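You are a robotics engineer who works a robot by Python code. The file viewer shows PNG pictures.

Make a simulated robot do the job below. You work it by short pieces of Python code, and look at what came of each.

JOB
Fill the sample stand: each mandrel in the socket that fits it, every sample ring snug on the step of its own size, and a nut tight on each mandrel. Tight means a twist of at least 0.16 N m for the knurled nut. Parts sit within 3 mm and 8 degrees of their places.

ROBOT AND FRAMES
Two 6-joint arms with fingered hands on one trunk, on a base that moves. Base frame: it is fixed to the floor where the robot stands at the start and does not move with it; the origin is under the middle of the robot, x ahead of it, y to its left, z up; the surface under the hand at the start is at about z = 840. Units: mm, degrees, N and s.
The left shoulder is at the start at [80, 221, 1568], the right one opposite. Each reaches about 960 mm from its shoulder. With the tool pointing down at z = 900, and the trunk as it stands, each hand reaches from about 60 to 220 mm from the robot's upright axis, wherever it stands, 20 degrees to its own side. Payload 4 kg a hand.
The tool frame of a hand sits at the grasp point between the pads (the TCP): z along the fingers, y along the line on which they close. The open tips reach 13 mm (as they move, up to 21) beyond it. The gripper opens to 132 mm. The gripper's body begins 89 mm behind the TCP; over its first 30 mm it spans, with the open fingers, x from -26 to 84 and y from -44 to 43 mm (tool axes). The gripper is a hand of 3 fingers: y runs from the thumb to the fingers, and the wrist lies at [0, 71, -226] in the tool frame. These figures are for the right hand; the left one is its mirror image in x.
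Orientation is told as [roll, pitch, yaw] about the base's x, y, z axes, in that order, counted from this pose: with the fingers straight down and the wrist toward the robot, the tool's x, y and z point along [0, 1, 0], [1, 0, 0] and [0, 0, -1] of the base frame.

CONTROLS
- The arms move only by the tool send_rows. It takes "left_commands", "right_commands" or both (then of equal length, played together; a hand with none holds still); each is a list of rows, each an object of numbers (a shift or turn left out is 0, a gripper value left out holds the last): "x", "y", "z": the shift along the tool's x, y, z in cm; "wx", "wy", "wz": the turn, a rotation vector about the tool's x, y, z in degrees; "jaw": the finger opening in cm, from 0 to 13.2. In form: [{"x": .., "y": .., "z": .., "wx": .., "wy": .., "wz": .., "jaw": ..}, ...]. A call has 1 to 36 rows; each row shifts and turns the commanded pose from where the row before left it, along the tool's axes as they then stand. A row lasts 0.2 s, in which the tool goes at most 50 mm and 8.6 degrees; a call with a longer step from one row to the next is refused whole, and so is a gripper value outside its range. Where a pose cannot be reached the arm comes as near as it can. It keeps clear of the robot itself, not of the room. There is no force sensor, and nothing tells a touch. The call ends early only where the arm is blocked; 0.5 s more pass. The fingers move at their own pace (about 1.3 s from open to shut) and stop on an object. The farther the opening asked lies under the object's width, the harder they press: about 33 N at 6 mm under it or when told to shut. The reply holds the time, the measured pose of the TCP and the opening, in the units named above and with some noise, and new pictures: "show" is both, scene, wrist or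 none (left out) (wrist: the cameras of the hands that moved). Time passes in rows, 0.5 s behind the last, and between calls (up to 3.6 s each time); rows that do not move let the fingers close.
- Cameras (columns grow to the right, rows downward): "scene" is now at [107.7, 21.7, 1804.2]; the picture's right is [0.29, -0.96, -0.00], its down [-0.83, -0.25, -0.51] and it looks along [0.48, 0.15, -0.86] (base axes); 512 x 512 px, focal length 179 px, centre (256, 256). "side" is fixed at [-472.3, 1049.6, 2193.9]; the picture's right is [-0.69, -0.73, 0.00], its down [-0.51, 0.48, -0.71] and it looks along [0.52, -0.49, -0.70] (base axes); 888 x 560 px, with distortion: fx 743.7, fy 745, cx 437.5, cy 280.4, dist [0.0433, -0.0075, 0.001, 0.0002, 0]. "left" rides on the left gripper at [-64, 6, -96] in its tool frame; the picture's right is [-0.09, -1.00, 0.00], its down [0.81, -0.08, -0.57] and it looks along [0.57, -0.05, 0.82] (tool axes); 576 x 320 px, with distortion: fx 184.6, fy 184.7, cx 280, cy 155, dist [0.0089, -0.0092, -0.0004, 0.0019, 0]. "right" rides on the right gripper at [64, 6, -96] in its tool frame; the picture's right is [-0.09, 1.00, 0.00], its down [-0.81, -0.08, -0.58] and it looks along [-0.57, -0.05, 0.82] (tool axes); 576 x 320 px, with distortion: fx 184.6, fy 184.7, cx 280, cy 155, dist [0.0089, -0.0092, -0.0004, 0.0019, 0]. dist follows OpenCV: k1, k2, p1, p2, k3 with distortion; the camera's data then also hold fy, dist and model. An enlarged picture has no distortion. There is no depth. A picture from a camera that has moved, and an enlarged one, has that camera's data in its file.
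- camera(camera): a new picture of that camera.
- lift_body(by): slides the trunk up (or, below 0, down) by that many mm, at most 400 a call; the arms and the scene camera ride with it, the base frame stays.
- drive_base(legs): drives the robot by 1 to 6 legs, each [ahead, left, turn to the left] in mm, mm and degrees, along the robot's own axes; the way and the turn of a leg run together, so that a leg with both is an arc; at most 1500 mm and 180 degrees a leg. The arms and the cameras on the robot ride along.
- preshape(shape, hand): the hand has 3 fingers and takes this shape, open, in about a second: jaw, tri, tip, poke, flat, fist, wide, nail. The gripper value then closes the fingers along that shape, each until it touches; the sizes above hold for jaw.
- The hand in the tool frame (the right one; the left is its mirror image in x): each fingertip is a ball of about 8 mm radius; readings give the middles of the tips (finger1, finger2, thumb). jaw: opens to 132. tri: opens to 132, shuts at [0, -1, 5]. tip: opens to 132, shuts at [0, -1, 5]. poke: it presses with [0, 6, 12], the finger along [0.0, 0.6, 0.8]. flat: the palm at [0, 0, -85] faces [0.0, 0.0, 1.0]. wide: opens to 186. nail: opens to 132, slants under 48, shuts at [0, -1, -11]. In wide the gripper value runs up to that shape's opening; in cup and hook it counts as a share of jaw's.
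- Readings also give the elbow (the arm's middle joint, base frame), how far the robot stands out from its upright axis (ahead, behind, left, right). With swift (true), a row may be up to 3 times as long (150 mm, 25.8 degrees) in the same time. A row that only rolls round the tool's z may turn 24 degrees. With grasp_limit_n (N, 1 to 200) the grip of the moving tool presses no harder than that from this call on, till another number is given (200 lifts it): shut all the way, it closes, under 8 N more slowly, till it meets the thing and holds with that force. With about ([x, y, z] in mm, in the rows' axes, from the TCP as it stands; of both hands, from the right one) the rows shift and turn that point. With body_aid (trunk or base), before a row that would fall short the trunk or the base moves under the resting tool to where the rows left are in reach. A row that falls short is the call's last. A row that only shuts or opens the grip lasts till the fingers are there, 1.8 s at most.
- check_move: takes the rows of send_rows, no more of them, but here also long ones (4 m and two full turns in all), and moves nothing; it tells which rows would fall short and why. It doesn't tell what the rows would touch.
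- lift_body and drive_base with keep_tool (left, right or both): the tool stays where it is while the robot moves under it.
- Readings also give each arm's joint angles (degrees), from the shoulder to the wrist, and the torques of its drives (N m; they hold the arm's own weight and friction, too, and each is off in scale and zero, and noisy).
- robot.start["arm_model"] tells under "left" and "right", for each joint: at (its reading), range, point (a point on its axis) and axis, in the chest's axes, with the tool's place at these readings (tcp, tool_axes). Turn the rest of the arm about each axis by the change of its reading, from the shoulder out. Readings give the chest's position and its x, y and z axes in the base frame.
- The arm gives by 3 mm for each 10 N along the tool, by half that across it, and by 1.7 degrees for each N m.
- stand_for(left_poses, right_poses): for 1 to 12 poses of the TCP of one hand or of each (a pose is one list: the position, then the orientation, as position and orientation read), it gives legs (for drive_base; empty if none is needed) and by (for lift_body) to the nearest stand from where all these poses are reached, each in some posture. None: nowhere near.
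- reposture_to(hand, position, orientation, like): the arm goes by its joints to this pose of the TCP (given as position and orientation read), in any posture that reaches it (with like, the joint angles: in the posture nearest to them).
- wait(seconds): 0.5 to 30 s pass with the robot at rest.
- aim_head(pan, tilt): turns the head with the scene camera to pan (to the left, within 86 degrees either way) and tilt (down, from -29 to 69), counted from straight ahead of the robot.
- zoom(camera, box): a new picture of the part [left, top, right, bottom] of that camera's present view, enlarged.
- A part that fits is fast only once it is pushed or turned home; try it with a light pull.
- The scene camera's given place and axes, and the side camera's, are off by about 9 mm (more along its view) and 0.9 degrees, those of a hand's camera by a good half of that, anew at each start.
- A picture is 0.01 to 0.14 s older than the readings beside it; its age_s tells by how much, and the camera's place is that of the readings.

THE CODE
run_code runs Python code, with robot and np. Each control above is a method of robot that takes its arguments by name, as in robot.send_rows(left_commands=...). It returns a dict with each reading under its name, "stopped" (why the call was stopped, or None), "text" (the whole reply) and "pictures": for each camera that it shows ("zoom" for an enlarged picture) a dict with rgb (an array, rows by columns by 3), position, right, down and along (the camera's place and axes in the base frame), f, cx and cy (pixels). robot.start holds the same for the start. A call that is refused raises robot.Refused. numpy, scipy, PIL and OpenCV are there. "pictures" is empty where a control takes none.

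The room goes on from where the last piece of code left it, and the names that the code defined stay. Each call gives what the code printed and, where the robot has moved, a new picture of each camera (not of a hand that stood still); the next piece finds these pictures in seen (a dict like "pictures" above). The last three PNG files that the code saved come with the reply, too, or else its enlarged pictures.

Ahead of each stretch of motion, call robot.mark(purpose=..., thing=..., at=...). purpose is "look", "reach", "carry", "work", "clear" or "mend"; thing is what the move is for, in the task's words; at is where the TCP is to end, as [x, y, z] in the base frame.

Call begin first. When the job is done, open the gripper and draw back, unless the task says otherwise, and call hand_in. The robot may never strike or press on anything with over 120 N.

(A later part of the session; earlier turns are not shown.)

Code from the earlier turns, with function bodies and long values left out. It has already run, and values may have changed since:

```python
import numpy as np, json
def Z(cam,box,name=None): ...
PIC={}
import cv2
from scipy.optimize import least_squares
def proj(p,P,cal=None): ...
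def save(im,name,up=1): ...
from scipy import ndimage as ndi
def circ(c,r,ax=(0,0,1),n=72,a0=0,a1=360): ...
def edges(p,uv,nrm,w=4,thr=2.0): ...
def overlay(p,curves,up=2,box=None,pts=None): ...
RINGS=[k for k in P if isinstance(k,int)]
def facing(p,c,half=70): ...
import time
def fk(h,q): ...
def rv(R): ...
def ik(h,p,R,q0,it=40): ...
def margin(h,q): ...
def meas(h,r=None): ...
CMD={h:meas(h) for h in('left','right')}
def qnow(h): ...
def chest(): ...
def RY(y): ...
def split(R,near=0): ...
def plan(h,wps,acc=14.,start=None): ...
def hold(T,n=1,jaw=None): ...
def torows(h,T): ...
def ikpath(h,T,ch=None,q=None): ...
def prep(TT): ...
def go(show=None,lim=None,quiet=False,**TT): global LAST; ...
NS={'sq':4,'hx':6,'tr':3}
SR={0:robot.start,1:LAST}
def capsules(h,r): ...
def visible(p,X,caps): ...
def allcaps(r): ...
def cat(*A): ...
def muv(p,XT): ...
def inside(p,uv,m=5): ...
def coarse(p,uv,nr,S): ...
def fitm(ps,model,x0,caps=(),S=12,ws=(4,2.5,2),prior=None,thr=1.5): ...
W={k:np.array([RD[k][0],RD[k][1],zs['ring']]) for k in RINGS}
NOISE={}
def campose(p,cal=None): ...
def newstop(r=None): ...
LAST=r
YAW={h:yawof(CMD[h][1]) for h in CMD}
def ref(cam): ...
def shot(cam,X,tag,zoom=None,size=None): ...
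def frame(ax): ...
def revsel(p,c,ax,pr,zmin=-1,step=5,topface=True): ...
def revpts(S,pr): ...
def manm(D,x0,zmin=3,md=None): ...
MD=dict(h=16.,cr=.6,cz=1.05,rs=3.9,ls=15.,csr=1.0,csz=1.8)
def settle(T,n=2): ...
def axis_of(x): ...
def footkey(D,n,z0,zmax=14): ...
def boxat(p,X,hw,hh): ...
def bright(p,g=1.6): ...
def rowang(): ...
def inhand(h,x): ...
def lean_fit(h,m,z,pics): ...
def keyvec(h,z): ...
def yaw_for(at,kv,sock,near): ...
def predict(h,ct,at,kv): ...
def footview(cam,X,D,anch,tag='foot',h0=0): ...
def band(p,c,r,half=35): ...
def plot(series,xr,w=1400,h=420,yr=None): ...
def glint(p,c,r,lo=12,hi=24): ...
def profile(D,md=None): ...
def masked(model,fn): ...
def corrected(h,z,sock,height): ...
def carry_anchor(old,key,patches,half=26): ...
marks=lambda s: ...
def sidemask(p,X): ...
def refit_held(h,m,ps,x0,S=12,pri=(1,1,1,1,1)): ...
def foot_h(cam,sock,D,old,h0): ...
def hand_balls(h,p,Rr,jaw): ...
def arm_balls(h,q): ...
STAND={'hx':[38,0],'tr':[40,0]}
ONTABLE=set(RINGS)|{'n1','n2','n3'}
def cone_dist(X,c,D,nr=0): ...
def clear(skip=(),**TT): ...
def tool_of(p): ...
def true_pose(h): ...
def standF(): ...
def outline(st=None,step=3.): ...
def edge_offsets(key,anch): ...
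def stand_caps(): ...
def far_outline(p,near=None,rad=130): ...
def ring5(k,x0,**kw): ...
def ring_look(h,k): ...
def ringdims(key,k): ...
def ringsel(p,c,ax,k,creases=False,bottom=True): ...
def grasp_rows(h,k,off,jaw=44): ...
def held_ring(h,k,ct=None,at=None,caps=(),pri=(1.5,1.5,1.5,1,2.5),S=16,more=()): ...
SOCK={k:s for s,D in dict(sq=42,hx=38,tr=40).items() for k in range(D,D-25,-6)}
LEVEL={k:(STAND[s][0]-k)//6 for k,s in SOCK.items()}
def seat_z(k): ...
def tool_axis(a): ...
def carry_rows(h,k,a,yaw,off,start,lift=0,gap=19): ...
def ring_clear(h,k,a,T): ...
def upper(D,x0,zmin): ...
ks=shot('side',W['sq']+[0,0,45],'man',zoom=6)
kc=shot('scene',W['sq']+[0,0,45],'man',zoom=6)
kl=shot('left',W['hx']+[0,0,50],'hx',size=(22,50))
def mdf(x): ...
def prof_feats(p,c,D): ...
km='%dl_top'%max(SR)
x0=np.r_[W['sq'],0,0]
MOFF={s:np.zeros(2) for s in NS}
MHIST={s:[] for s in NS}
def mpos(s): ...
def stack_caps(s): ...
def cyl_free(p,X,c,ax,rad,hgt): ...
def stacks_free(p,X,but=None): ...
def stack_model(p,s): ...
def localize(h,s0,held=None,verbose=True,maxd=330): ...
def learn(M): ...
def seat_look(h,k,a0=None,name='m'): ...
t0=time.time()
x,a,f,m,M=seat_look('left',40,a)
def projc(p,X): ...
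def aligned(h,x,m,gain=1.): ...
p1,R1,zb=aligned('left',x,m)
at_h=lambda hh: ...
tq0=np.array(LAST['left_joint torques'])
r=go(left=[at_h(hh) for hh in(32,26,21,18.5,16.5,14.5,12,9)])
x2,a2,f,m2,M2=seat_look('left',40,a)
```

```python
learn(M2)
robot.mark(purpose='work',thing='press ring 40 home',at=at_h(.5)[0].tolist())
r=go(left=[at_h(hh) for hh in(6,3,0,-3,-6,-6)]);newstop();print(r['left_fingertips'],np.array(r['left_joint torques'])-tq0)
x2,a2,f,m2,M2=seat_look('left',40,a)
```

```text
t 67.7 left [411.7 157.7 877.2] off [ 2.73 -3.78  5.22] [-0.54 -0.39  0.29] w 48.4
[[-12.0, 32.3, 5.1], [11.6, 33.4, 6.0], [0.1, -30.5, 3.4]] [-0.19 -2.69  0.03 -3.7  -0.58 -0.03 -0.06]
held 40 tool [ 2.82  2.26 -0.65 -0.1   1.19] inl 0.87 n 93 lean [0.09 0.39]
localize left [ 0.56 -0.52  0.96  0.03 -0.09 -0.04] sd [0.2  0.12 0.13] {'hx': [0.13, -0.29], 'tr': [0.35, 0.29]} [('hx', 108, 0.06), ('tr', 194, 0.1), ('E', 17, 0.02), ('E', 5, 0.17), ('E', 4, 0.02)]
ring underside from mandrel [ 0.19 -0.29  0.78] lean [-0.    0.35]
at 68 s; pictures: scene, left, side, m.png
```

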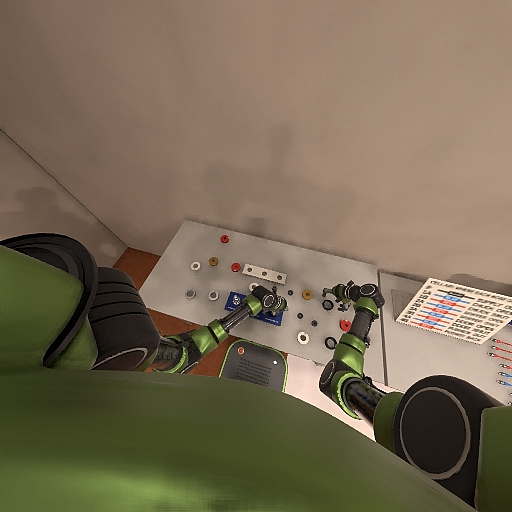

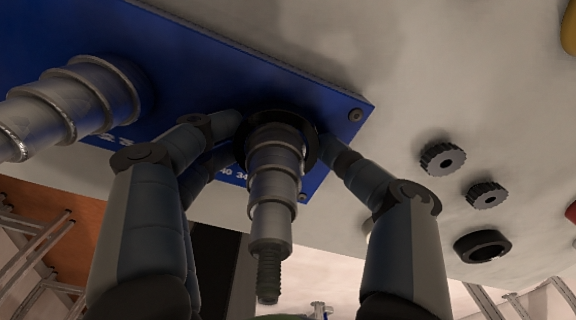

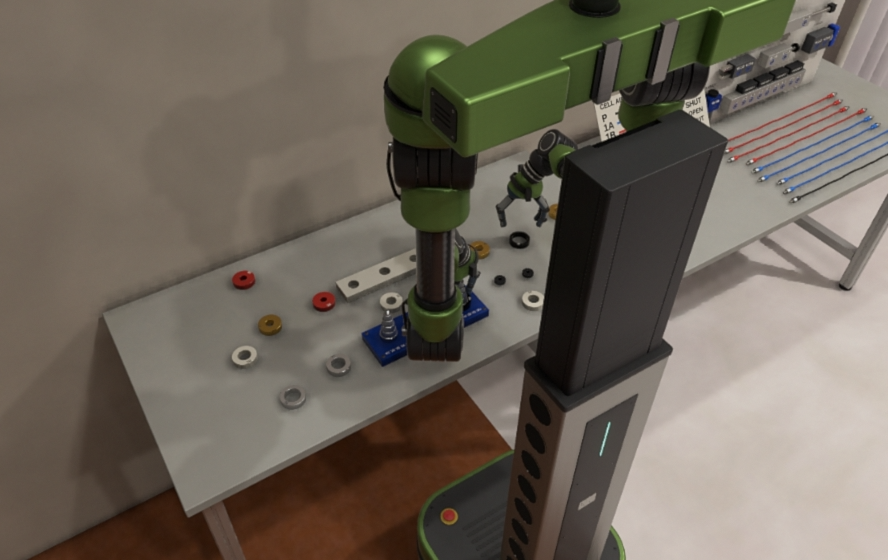

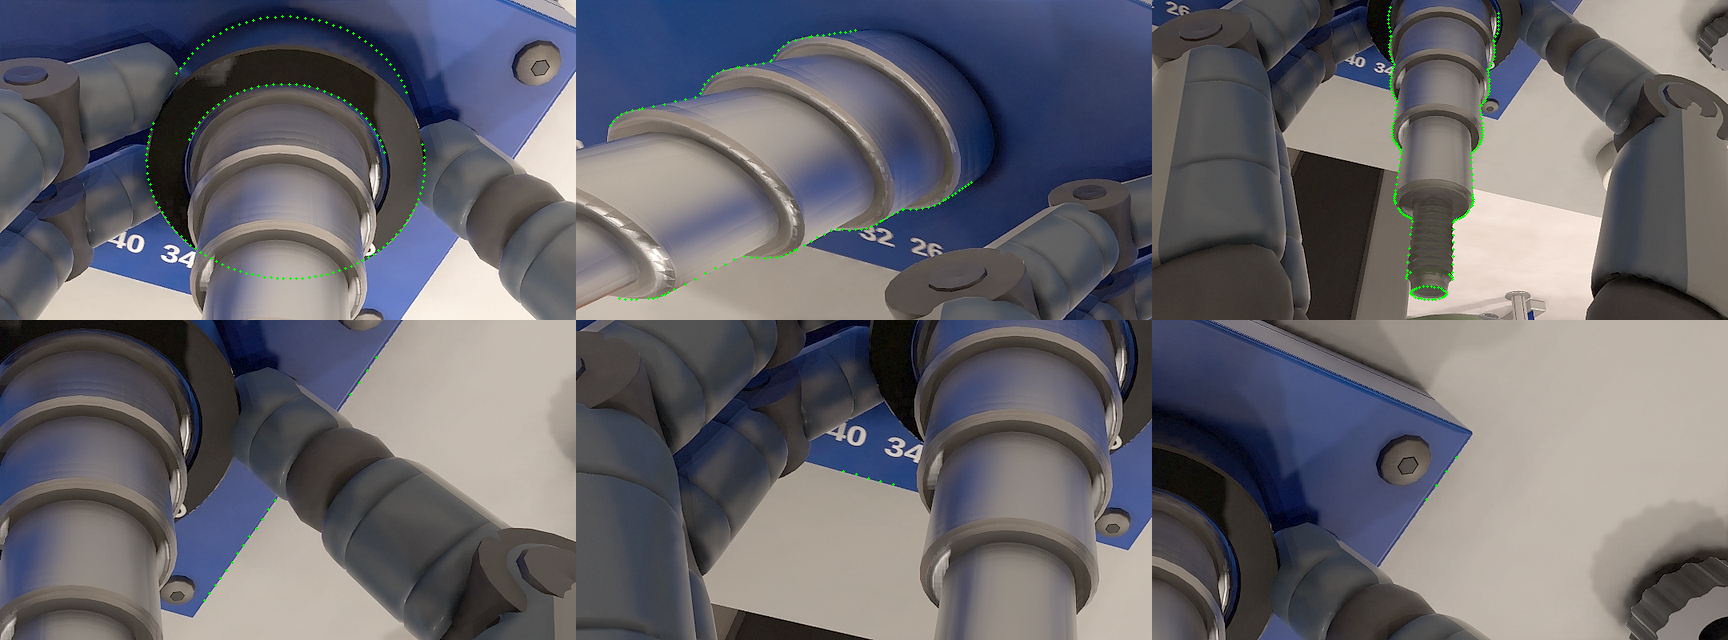

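```python
kA_=shot('side',W['tr']+[0,0,45],'man',zoom=6)
robot.mark(purpose='work',thing='light pull on ring 40',at=at_h(.5)[0].tolist())
r=go(left=[at_h(hh) for hh in(-2,2,4.5,4.5)]);newstop();print(r['left_fingertips'],np.array(r['left_joint torques'])-tq0)
kB_=shot('side',W['tr']+[0,0,45],'man',zoom=6)
x2,a2,f,m2,M2=seat_look('left',40,a)
save(np.hstack([overlay(bright(PIC[q]),[],3,box=boxat(PIC[q],W['tr']+[0,0,45],90,130)) for q in(kA_,kB_)]),'m2')
```

```text
t 68.8 left [410.2 159.4 880.1] off [ 1.23 -2.08 -2.38] [ 0.05 -0.23  0.19] w 48.4
[[-12.0, 32.3, 5.1], [11.6, 33.4, 6.0], [-0.8, -29.4, 2.8]] [-0.16  0.46  0.03  0.02 -0.24 -0.44  0.07]
held 40 tool [ 2.82  2.29 -0.63  0.03  0.83] inl 0.87 n 106 lean [-0.06 -0.58]
localize left [-0.25  1.06 -0.36  0.02  0.02 -0.06] sd [0.2  0.12 0.13] {'hx': [0.13, -0.27], 'tr': [0.33, 0.26]} [('hx', 116, 0.08), ('tr', 175, 0.08), ('E', 18, 0.01), ('E', 5, 0.2), ('E', 4, 0.02)]
ring underside from mandrel [-0.1   0.45  3.41] lean [-0.04 -0.6 ]
at 69 s; pictures: scene, side, m.png, m2.png
```

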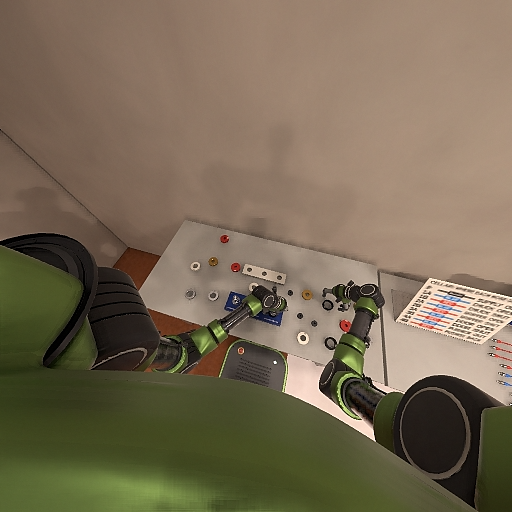

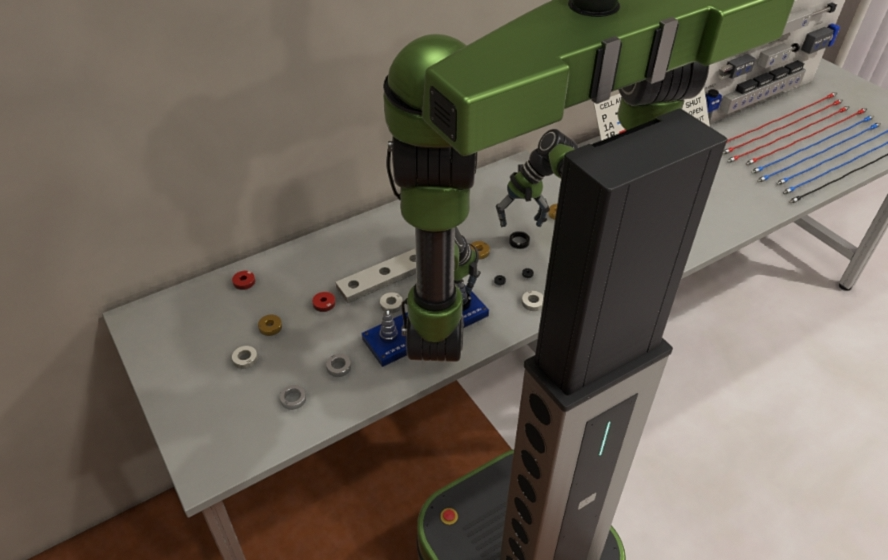

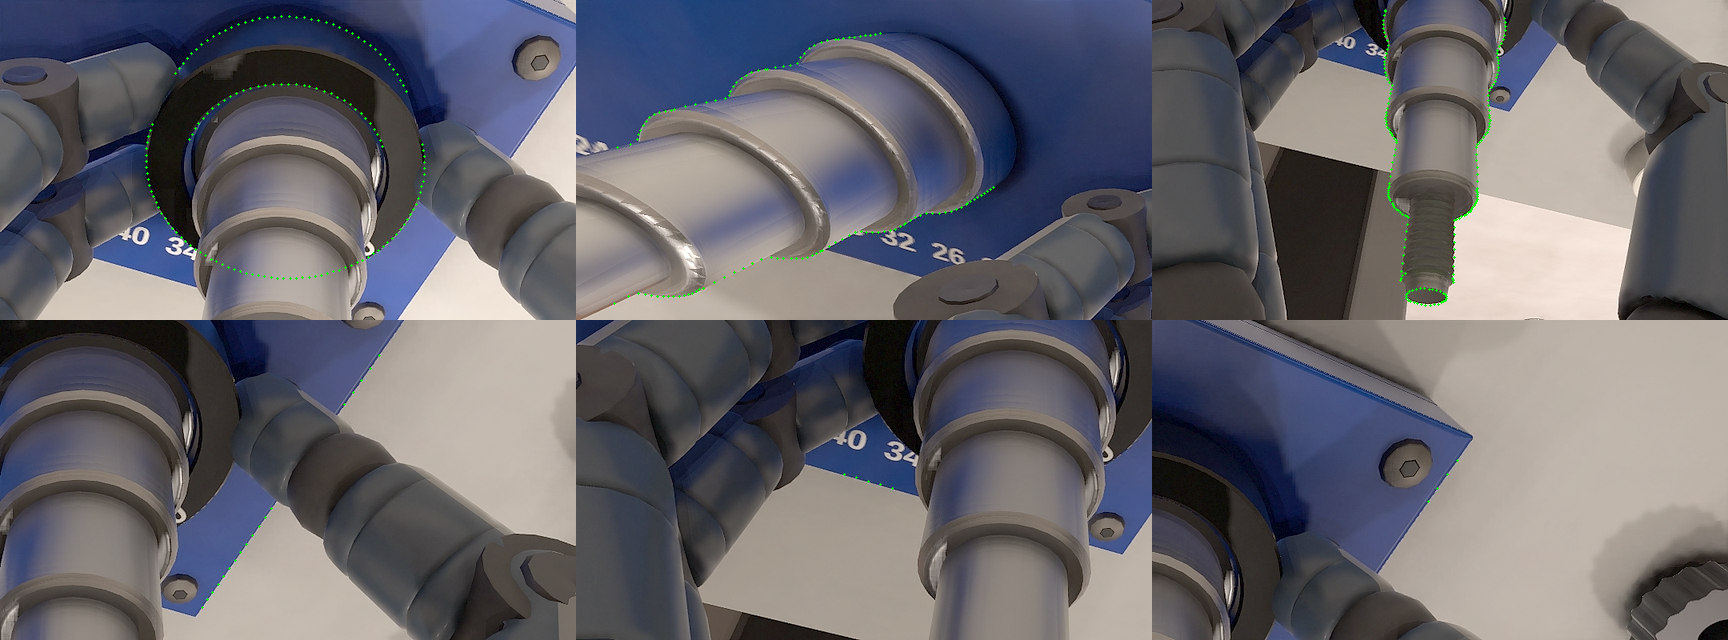

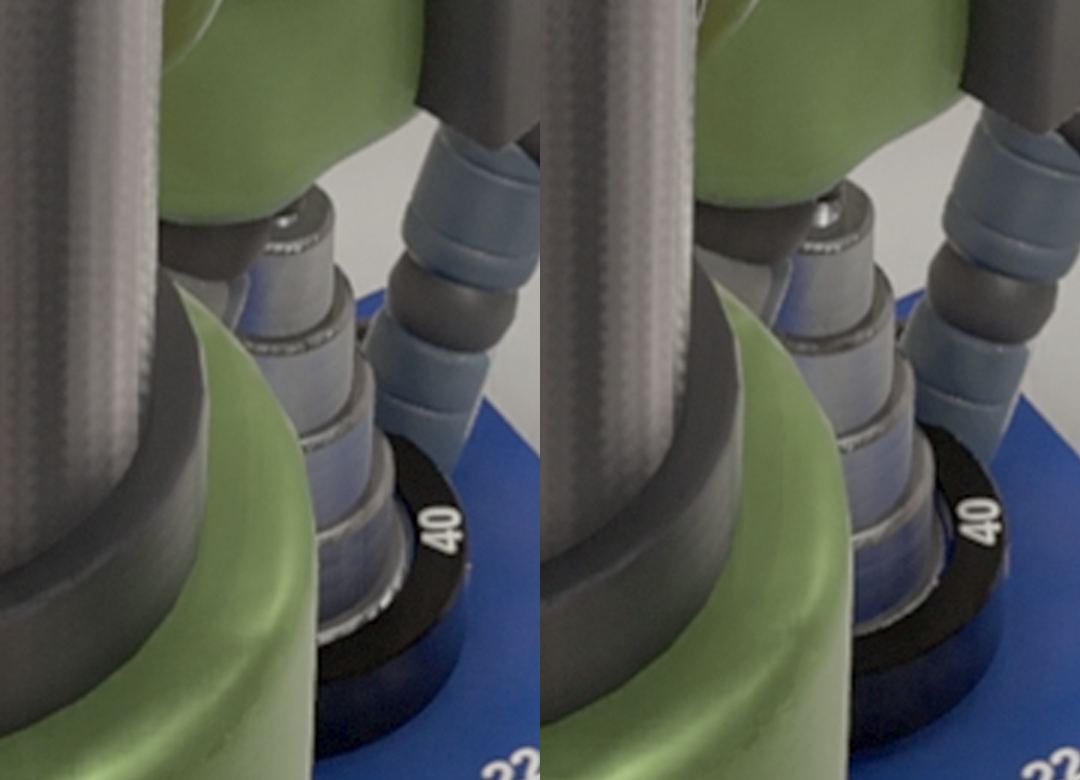

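```python
learn(M2)
PICKYAW={36:145,32:128,30:140,26:100,20:135,18:165,16:115,42:-125,38:-145,34:-155,28:-120,24:-145,22:-115,14:-145}
OTHER={'left':'right','right':'left'}
A0={'left':np.array([1.5,1.6,-.8,.2,1.2]),'right':np.array([-.5,1.2,-.8,0,1.2])}
def best_yaw(h,k,y0):
    s=SOCK[k];c,A=chest();out=[]
    for y in (np.arange(60,150,5) if h=='left' else np.arange(-140,-55,5)):
        p=np.r_[W[s][:2],seat_z(k)+15];X,rr=hand_balls(h,p,RY(y),72);cl=min((cone_dist(X,W[m],*STAND[m])-rr).min() for m in NS if m!=s);mg=99
        for zz in(p[2],1000):
            q,e=ik(h,A.T@(np.r_[p[:2],zz]-c),A.T@RY(y),[-30,5,85,35,-70,115]);mg=min(mg,margin(h,q) if e<.5 else -1)
        if cl>12 and mg>14: out.append((abs(y-y0),y,cl,mg))
    return float(min(out)[1])
def leave_rows(h,start,k,target,yaw,jaw=76):
    """from around a mandrel to above the next part"""
    p0=start[0];top=max(986,p0[2]+25);d=(np.array(target)-p0)*[1,1,0];L=np.linalg.norm(d);u=d/L;y0=split(start[1],YAW[h])[0]
    near=[q for q in np.arange(0,L,5.) if min(np.linalg.norm((p0+u*q-W[m])[:2]) for m in NS)<110];s1=min(max(near[-1],L*.35),L-1)
    w=[dict(p=np.r_[p0[:2],top],v=40,b=20),dict(p=np.r_[(p0+u*s1)[:2],top],yaw=y0+(yaw-y0)*min(1,s1/L*1.3),tilt=(0,0),b=45,jaw=jaw),dict(p=target,yaw=yaw,tilt=(0,0))]
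    return plan(h,w,start=start)
def worst(o,ign=()): return min(v[0] for k,v in o.items() if 'ik' not in k and k not in ign)
def ikok(o): return all(v[0]<1 and v[1]>3 for k,v in o.items() if 'ik' in k)
import io,contextlib
def quiet(fn,*a,**kw):
    with contextlib.redirect_stdout(io.StringIO()): return fn(*a,**kw)
CUR={}
def cycle(hA,kA,seatrows,nextA,kB,run=True,hoverA=None):
    """hand A sets ring kA home, lets go and goes over nextA; the other hand fetches kB to above its step"""
    hB=OTHER[hA];TA=list(seatrows);TA+=hold(TA[-1],2,70);n0=len(TA)
    tgt,yw,jw=hoverA or (np.r_[W[nextA][:2],W[nextA][2]+40]-OFFS[hA],PICKYAW[nextA],76)
    TA+=leave_rows(hA,TA[-1][:2],kA,tgt,yw,jw)
    STAND[SOCK[kA]][1]=LEVEL[kA]+1;skip=[(hA,SOCK[kA])];TT={hA:TA}
    if kB:
        off,_=ring_look(hB,kB);OFFS[hB]=off;Tg,g=grasp_rows(hB,kB,off);yB=best_yaw(hB,kB,split(CMD[hB][1],YAW[hB])[0])
        Tc,p=carry_rows(hB,kB,A0[hB],yB,OFFS_STAND[hB],Tg[-1][:2],lift=30);skip+=[(hB,kB),(hB,SOCK[kB])]
        for wait in range(max(0,len(seatrows)-3),20):
            TT[hB]=hold(CMD[hB],wait)+Tg+settle(Tc);o=quiet(clear,skip,**TT)
            if o['arms'][0]>35: break
        rc=ring_clear(hB,kB,A0[hB],Tc);print('wait',wait,'yaw',yB,'ring clearance',rc,'grasp',g)
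        assert rc>8
    o=clear(skip,**TT);assert worst(o,[hA[0]+'-stand'])>7 and ikok(o)
    n=max(len(T) for T in TT.values());assert n<=36,n
    if not run: return TT
    if kB: robot.mark(purpose='carry',thing='ring %d (the other hand sets ring %d home and clears)'%(kB,kA),at=p.tolist())
    else: robot.mark(purpose='clear',thing='ring %d'%kA,at=np.array(tgt).tolist())
    r=go(**TT);newstop();assert not r['stopped']
    if kB:
        ONTABLE.discard(kB);print(r[hB+'_fingertips']);assert 44.5<r[hB+'_gripper_width']<54
def enter(h,k,x,m,depth=8):
    p1,R1,zb=aligned(h,x,m);z0=seat_z(k);H=lambda hh:(p1+[0,0,z0+hh-zb],R1,None);h0=zb-z0
    hs=[hh for hh in(h0-3,26,21) if hh<=h0-3];hs=[hh for i,hh in enumerate(hs) if i==0 or hh<hs[0]-2]+[18.5,16.5,14.5,11.5,depth]
    robot.mark(purpose='carry',thing='ring %d'%k,at=H(0)[0].tolist())
    r=go(**{h:[H(hh) for hh in hs]});newstop();CUR.update(H=H,h=h,k=k);return H
OFFS={'left':np.array([1.,-1.5,-.8]),'right':np.array([0.,.5,0])};OFFS_STAND={'left':np.array([1.,-2,-.8]),'right':np.array([-.5,.3,-.5])}
TT=cycle('left',40,[at_h(hh) for hh in(1.5,-1.5,-3,0)],36,42,run=False)
```

```text
ring 42 seen at [-0.42 -0.42 -0.  ] inl 0.98 free z [-0.46 -0.39 -0.13] 0.99 n 205 / 216
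wait 1 yaw -115.0 ring clearance 22.2 grasp [ 476.57 -131.95  854.85]
30 rows {'left ik': (np.float64(0.0), np.float64(24.6)), 'right ik': (np.float64(0.0), np.float64(17.4)), 'l-hx': (16.9, 10), 'l-sq': (20.9, 14), 'l-parts': (30.8, 21), 'l-stand': (-3.0, 2), 'r-hx': (23.3, 21), 'r-tr': (30.0, 19), 'r-parts': (31.4, 5), 'r-stand': (35.0, 27)}
at 69 s; pictures: 339_zoom.png
```

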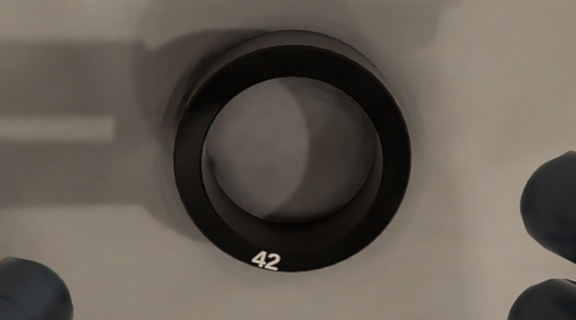

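```python
cycle('left',40,[at_h(hh) for hh in(1.5,-1.5,-3,0)],36,42)
x,a,f,m,M=seat_look('right',42,A0['right'])
print('true off',true_pose('right')[0]-CMD['right'][0])
```

```text
ring 42 seen at [-0.43 -0.42 -0.  ] inl 0.96 free z [-0.46 -0.39 -0.12] 0.97 n 209 / 216
wait 1 yaw -115.0 ring clearance 22.2 grasp [ 476.56 -131.95  854.86]
30 rows {'left ik': (np.float64(0.0), np.float64(24.6)), 'right ik': (np.float64(0.0), np.float64(17.4)), 'l-hx': (16.9, 10), 'l-sq': (20.9, 14), 'l-parts': (30.8, 21), 'l-stand': (-3.0, 2), 'r-hx': (23.3, 21), 'r-tr': (30.0, 19), 'r-parts': (31.4, 5), 'r-stand': (35.0, 27)}
t 72.5 left [441.9 419.5 985.7] off [ -21.84 -199.43   90.09] [  0.13   0.15 -13.1 ] w 74.9
t 72.5 right [466.4  14.5 971.5] off [  20.61 -342.81   58.61] [ 0.82 -1.01 -6.99] w 49.2
[[12.3, 31.9, 4.9], [-11.6, 34.3, 4.2], [-0.4, -31.4, 2.6]]
held 42 tool [-1.52  2.23 -0.98 -0.29  1.13] inl 0.94 n 150 lean [-1.11 -0.59]
localize right [ 0.48 -0.87 -0.19 -0.01 -0.1  -0.05] sd [0.32 0.38 0.35] {'tr': [0.14, 0.37]} [('tr', 146, 0.14), ('E', 11, 0.04)]
ring underside from mandrel [  21.11 -342.62   94.08] lean [-1.21 -0.58]
true off [  21.81 -342.25   58.44]
at 73 s; pictures: scene, right, left, side, m.png
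```

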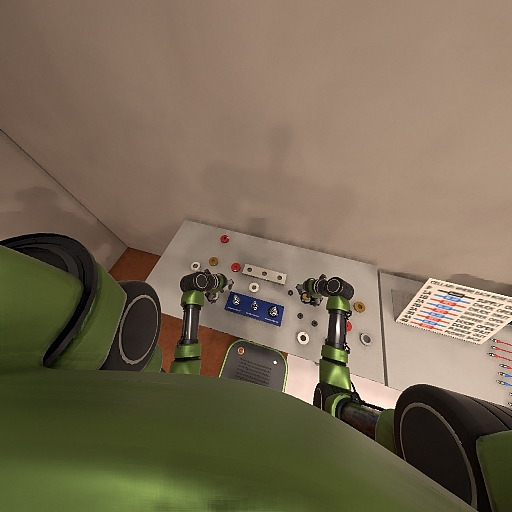

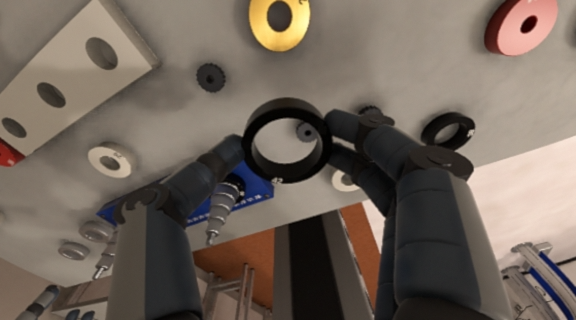

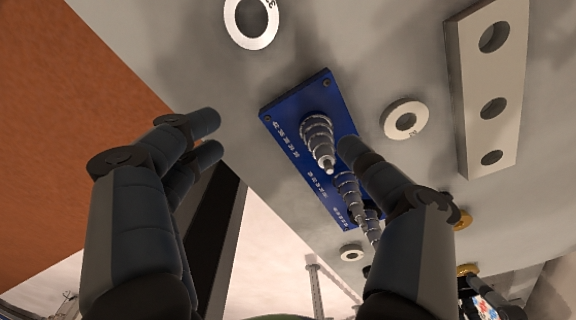

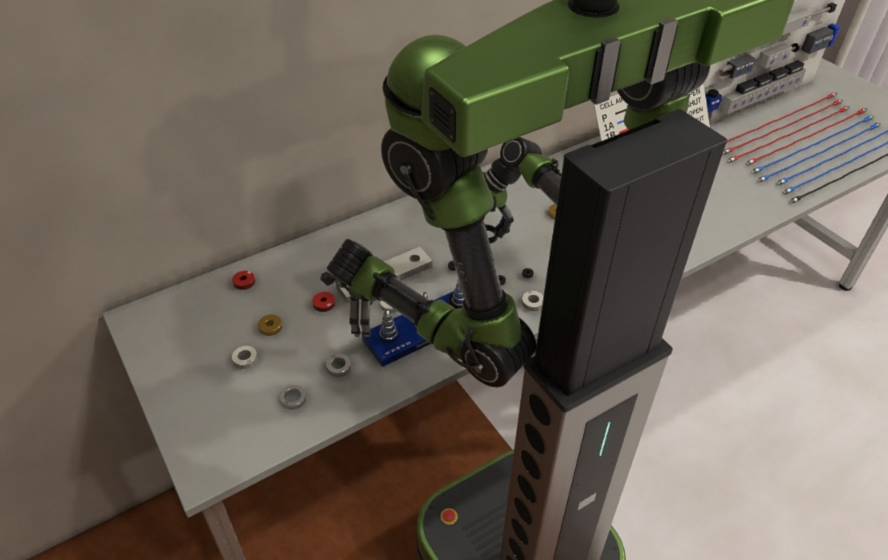

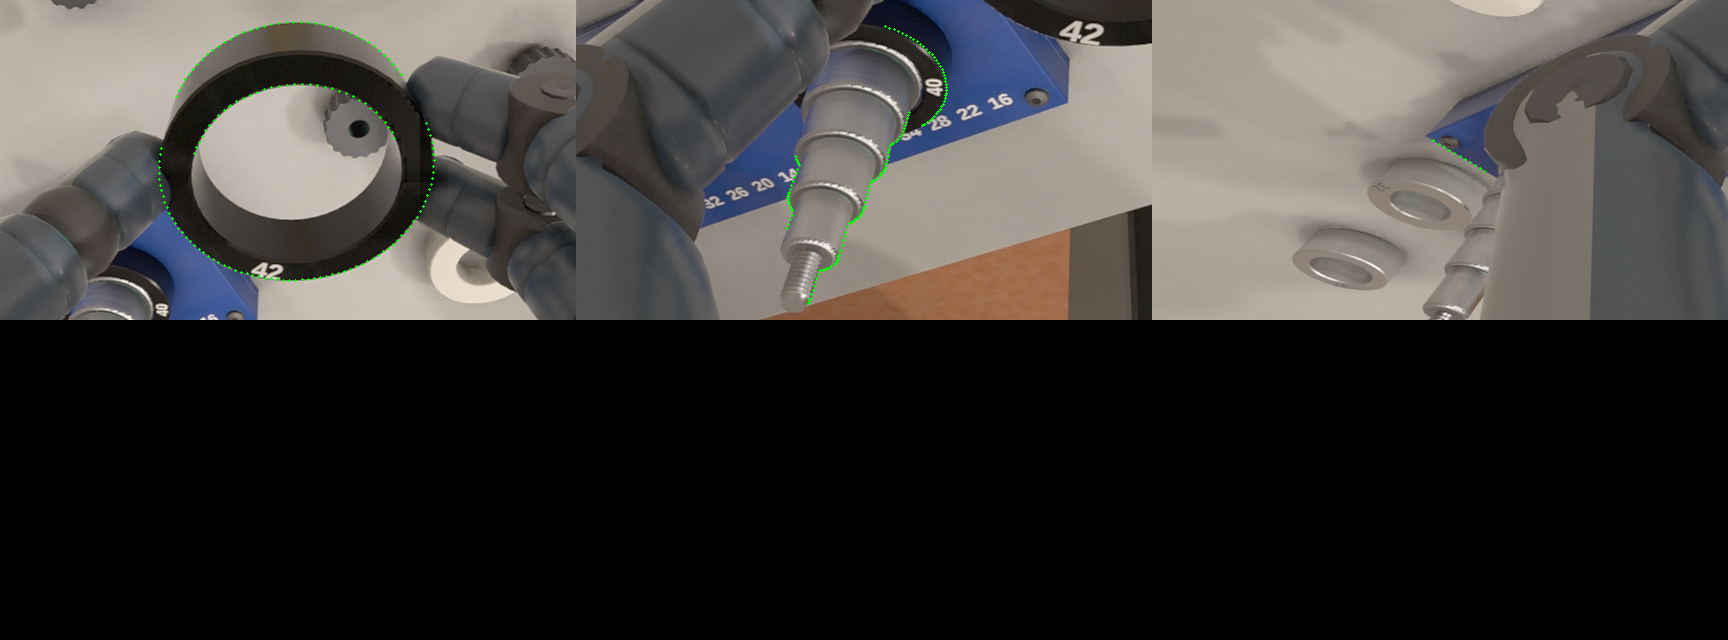

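```python
print(LAST['text'])
for h in TT:
    p=meas(h)[0];d=[np.linalg.norm(T[0]-p) for T in TT[h]];j=int(np.argmin(d));print(h,j,np.round(d[max(0,j-2):j+3],1),TT[h][j][0],split(TT[h][j][1],YAW[h]))
```

```text
t: 72.5
left_position: [441.9, 419.5, 985.7]
left_orientation: [0.0, -0.2, 131.9]
left_gripper_width: 74.9
left_shape: jaw
left_fingertips: [[-12.7, 45.4, 4.8], [11.6, 44.9, 5.6], [-0.4, -46.7, 3.8]]
left_joint angles: [19.5, -27.2, 0.0, 122.5, 33.7, -73.7, 120.1]
left_joint torques: [-2.38, -0.33, -1.33, 8.48, 0.1, 0.87, 0.12]
left_elbow: [50.8, 422.2, 1216.3]
left hand out of reach, approached as far as the arm can: row 16 (row 16: the arm would meet the robot's body; short by 16.0 mm and 2.0 degrees)
right_position: [466.4, 14.5, 971.5]
right_orientation: [0.5, 0.0, -122.0]
right_gripper_width: 49.2
right_shape: jaw
right_fingertips: [[12.3, 31.9, 4.9], [-11.6, 34.3, 4.2], [-0.4, -31.4, 2.6]]
right_joint angles: [-1.8, -8.3, 0.0, 105.6, 36.7, -81.1, 112.1]
right_joint torques: [0.51, 5.3, 0.01, 6.89, 0.2, 0.07, -0.1]
right_elbow: [88.9, 9.4, 1190.5]
left joints allow a turn about the tool's z of: [60.0, -30.0]
right joints allow a turn about the tool's z of: [50.0, -50.0]
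trunk travel left (down, up): [-821.0, 19.0]
robot x, y, heading: [67.5, 239.8, -11.3]
stands out: [519.0, 290.0, 354.0, 295.0]
chest position: [69.5, 240.5, 1568.9]
chest axes: [[0.9815, -0.1915, -0.001], [0.1915, 0.9815, -0.0002], [0.001, 0.0, 1.0]]
head pan, tilt: [16.8, 59.4]
left 15 [ 72.3  26.7  19.2  64.5 108.9] [442.16 438.73 984.93] (np.float64(134.2185440518658), array([0.13, 0.03]))
right 15 [89.9 45.4  1.3 43.6 86.8] [467.38  14.03 970.76] (np.float64(-122.0162472016554), array([0., 0.]))
at 73 s; pictures: none, as the robot has not moved
```

```python
r=robot.check_move(left_commands=[{'x':0}],right_commands=[{'x':0}]);print(r['text'])
for h in CMD:
    p,Rr=meas(h);print(h,[(p+Rr@np.array(t)).round(1).tolist() for t in LAST[h+'_fingertips']])
    p,Rr,_=TT[h][15];print('  row16',[(p+Rr@np.array(t)).round(1).tolist() for t in LAST[h+'_fingertips']])
CMD['right']=TT['right'][15][:2];YAW['right']=-122.
pl,Rl=true_pose('left');CMD['left']=(pl-OFFS['left'],Rl);YAW['left']=132.
def reach_ok(**TT):
    TT=prep(TT);r=robot.check_move(**{h+'_commands':torows(h,T) for h,T in TT.items()});return 'every row is in reach' in r['text'],r['text']
for k,y in[(36,145),(36,160),(32,128),(32,150),(32,110)]:
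    for zz in(855,895,950,985):
        via=[520,500,zz];T=plan('left',[dict(p=[520,440,985],yaw=y),dict(p=[520,W[k][1],zz]),dict(p=[*W[k][:2],zz])]);ok,tx=reach_ok(left=T);print(k,y,zz,ok,ikpath('left',T)[0][-1].round(0),'' if ok else tx[:110])
```

```text
every row is in reach
left fingertips at the last pose, as now bent (base frame): [[419.0, 463.0, 979.0], [401.0, 447.0, 979.0], [473.0, 386.0, 980.0]]
right fingertips at the last pose, as now bent (base frame): [[460.0, -19.0, 965.0], [439.0, -8.0, 965.0], [483.0, 41.0, 967.0]]
left [[421.0, 461.8, 981.1], [403.3, 445.2, 980.3], [473.4, 385.0, 981.7]]
  row16 [[419.6, 480.1, 980.2], [402.5, 462.8, 979.4], [475.0, 405.6, 981.0]]
right [[460.0, -19.1, 966.7], [438.4, -8.5, 967.2], [482.7, 41.3, 968.9]]
  row16 [[460.9, -19.5, 965.9], [439.4, -8.9, 966.6], [483.7, 40.9, 968.2]]
36 145 855 True [ 55.  -8.  86.  41. -73.  90.] 
36 145 895 True [ 55. -10.  94.  40. -78.  95.] 
36 145 950 True [ 55. -11. 104.  39. -86. 100.] 
36 145 985 True [ 55. -11. 110.  39. -90. 104.] 
36 160 855 True [ 54. -11.  88.  40. -63. 103.] 
36 160 895 True [ 54. -13.  96.  38. -68. 107.] 
36 160 950 True [ 54. -14. 107.  36. -75. 113.] 
36 160 985 True [ 54. -14. 112.  35. -80. 117.] 
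32 128 855 True [ 34. -16.  92.  41. -70.  93.] 
32 128 895 True [ 34. -17. 100.  40. -75.  97.] 
32 128 950 True [ 34. -19. 110.  39. -82. 103.] 
32 128 985 True [ 34. -19. 116.  38. -87. 106.] 
32 150 855 True [ 31. -19.  95.  37. -54. 113.] 
32 150 895 True [ 31. -21. 103.  35. -59. 118.] 
32 150 950 True [ 31. -22. 113.  32. -67. 123.] 
32 150 985 True [ 31. -22. 119.  31. -72. 126.] 
32 110 855 True [ 35. -12.  89.  40. -82.  79.] 
32 110 895 True [ 35. -14.  98.  40. -87.  83.] 
32 110 950 True [ 35. -15. 108.  40. -94.  89.] 
32 110 985 True [ 35. -15. 114.  40. -99.  93.]
at 73 s; pictures: scene, side
```

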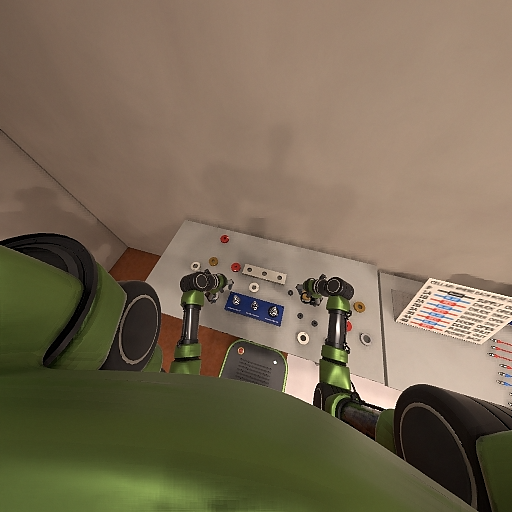

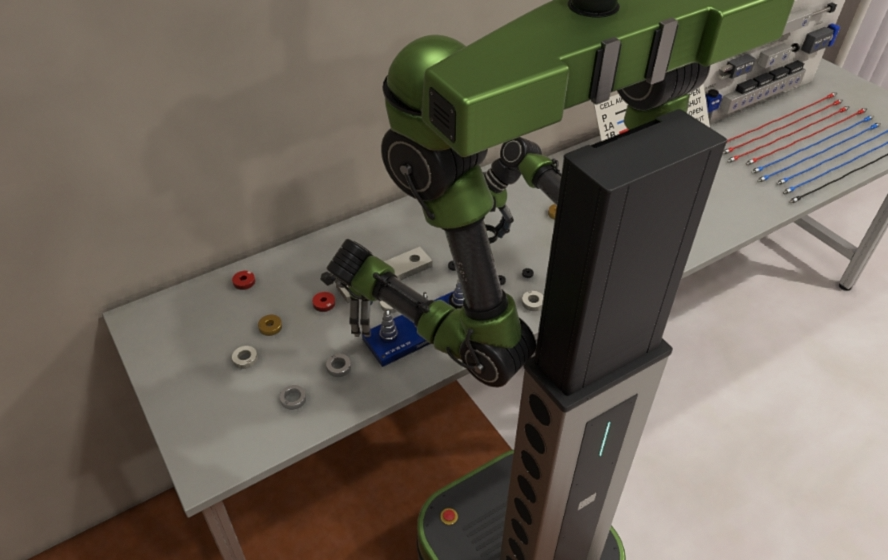

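```python
_go=go
def go(show=None,lim=None,quiet=False,**TT):
    ok,tx=reach_ok(**TT);assert ok,tx
    r=_go(show=show,lim=lim,quiet=quiet,**TT)
    if 'out of reach' in r['text'] or r['stopped']: newstop();print(r['text']);raise RuntimeError('fell short')
    return r
aR42=a.copy()
Tl=plan('left',[dict(p=[478,490,965],yaw=136,tilt=(0,0),b=50),dict(p=np.r_[W[36][:2],W[36][2]+40]-OFFS['left'],yaw=145,tilt=(0,0))])
Tr,p=carry_rows('right',42,aR42,-115,OFFS_STAND['right'],CMD['right'])
o=clear([('right','sq')],left=Tl,right=Tr);rc=ring_clear('right',42,aR42,Tr);print(rc);assert worst(o)>8 and ikok(o) and rc>8
robot.mark(purpose='carry',thing='ring 42',at=p.tolist())
go(left=Tl,right=settle(Tr));newstop()
x,a,f,m,M=seat_look('right',42,aR42)
print('true off',true_pose('right')[0]-CMD['right'][0])
```

```text
14 rows {'left ik': (np.float64(0.0), np.float64(25.8)), 'right ik': (np.float64(0.0), np.float64(17.9)), 'l-sq': (41.8, 0), 'l-parts': (30.8, 7), 'r-hx': (23.3, 7), 'r-tr': (32.8, 5), 'r-stand': (34.9, 13)}
22.4
Traceback (most recent call last):
  File "code72", line 13, in <module>
    go(left=Tl,right=settle(Tr));newstop()
    ~~^^^^^^^^^^^^^^^^^^^^^^^^^^
  File "code72", line 4, in go
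    ok,tx=reach_ok(**TT);assert ok,tx
                                ^^
AssertionError: left hand would fall short: row 1, 2, 3, 4, 5, 6, 7, 8 (row 1: the arm would meet the robot's body; short by 8.0 mm and 0.0 degrees; another posture of the arm reaches the last pose; with body_aid the robot looks for a place from which the rows are in reach)
left fingertips at the last pose, as now bent (base frame): [[433.0, 655.0, 888.0], [419.0, 636.0, 888.0], [503.0, 592.0, 890.0]]
right fingertips at the last pose, as now bent (base frame): [[444.0, 324.0, 907.0], [421.0, 332.0, 907.0], [460.0, 386.0, 908.0]]
at 73 s; pictures: scene, side
```

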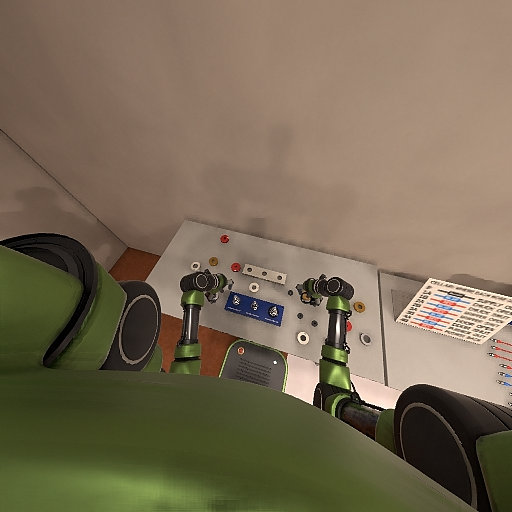

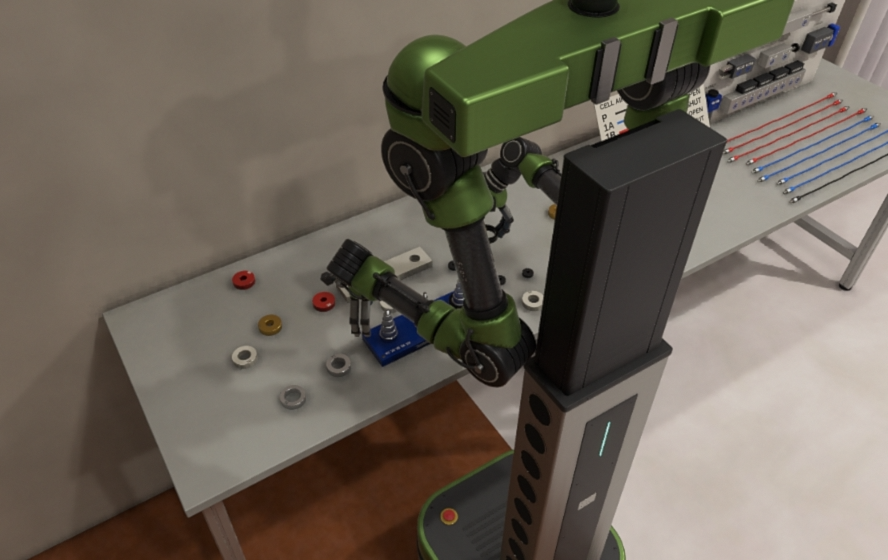

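```python
tg=np.r_[W[36][:2],W[36][2]+40]-OFFS['left']
for vx,vy,vz,y in[(490,470,965,130),(500,460,965,130),(510,460,960,128),(520,450,970,128),(520,480,950,125),(500,450,985,120)]:
    Tl=plan('left',[dict(p=[vx,vy,vz],yaw=y,tilt=(0,0),b=50),dict(p=tg,yaw=145,tilt=(0,0))]);ok,tx=reach_ok(left=Tl);c,A=chest()
    Q=ikpath('left',Tl)[0];print(vx,vy,vz,ok,'' if ok else tx[:150]);print('   elbow',[tuple(fk('left',q)[2][2].round().astype(int).tolist()) for q in Q[::2]])
print(fk('left',qnow('left'))[2][2])
```

```text
490 470 965 False left hand would fall short: row 1, 2, 3, 4, 5, 6, 7, 8 (row 1: the arm would meet the robot's body; short by 7.0 mm and 0.0 degrees; another posture o
   elbow [(-43, 176, -355), (3, 180, -367), (36, 181, -372), (57, 195, -375)]
500 460 965 True 
   elbow [(-44, 177, -355), (-1, 184, -367), (29, 182, -372), (52, 190, -375), (60, 198, -375)]
510 460 960 True 
   elbow [(-43, 177, -355), (4, 187, -368), (33, 187, -373), (52, 191, -375), (60, 198, -375)]
520 450 970 True 
   elbow [(-43, 178, -355), (10, 192, -370), (35, 189, -373), (52, 192, -375), (60, 198, -375)]
520 480 950 True 
   elbow [(-43, 177, -355), (6, 187, -369), (44, 195, -374), (54, 194, -375), (60, 198, -375)]
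500 450 985 True 
   elbow [(-42, 177, -355), (10, 188, -370), (33, 184, -372), (52, 191, -375), (60, 198, -375)]
[ -54.49  174.56 -350.85]
at 73 s; pictures: scene, side
```

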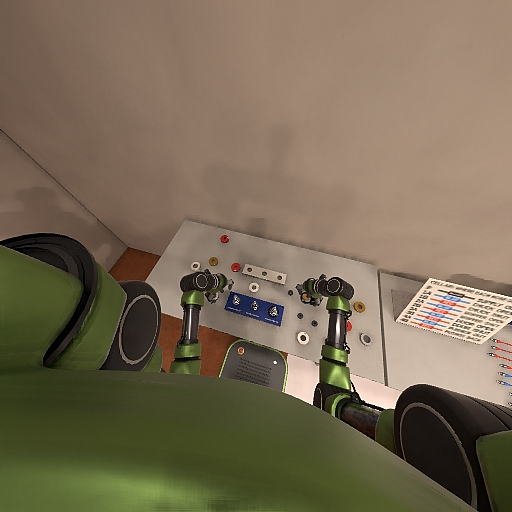

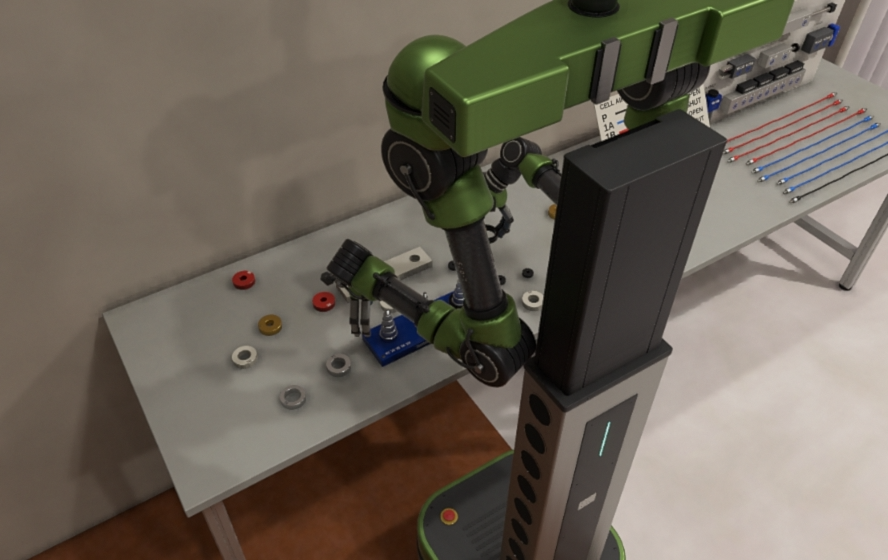

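```python
Tl=plan('left',[dict(p=[505,458,965],yaw=130,tilt=(0,0),b=50),dict(p=tg,yaw=145,tilt=(0,0))])
o=clear([('right','sq')],left=Tl,right=Tr);assert worst(o)>8 and ikok(o)
robot.mark(purpose='carry',thing='ring 42',at=p.tolist())
go(left=Tl,right=settle(Tr));newstop()
x,a,f,m,M=seat_look('right',42,aR42)
print('true off',true_pose('right')[0]-CMD['right'][0])
```

```text
14 rows {'left ik': (np.float64(0.0), np.float64(26.1)), 'right ik': (np.float64(0.0), np.float64(17.9)), 'l-sq': (40.5, 0), 'l-parts': (30.8, 8), 'r-hx': (23.3, 7), 'r-tr': (32.8, 5), 'r-stand': (34.9, 13)}
t 76.5 left [464.7 621.1 894.1] off [ 0.96  2.17 -1.51] [ 0.22 -0.03  0.1 ] w 74.9
t 76.5 right [445.9 358.6 911.8] off [-1.24  0.79 -0.89] [ 0.09 -0.36  0.2 ] w 49.3
held 42 tool [-1.4   2.05 -0.87 -0.51  1.34] inl 0.86 n 118 lean [-0.67  0.02]
localize right [ 0.77 -1.1  -0.55  0.15 -0.05  0.09] sd [0.15 0.14 0.12] {'sq': [0.21, -0.12], 'hx': [0.05, -0.1], 'tr': [0.21, 0.18]} [('sq', 111, 0.07), ('hx', 183, 0.07), ('tr', 40, 0.15), ('E', 14, 0.06), ('E', 9, 0.3), (32, 152, 0.12)]
ring underside from mandrel [ 0.56  0.81 34.23] lean [-0.72 -0.13]
true off [-0.09  0.86 -1.15]
at 77 s; pictures: scene, right, left, side, m.png
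```

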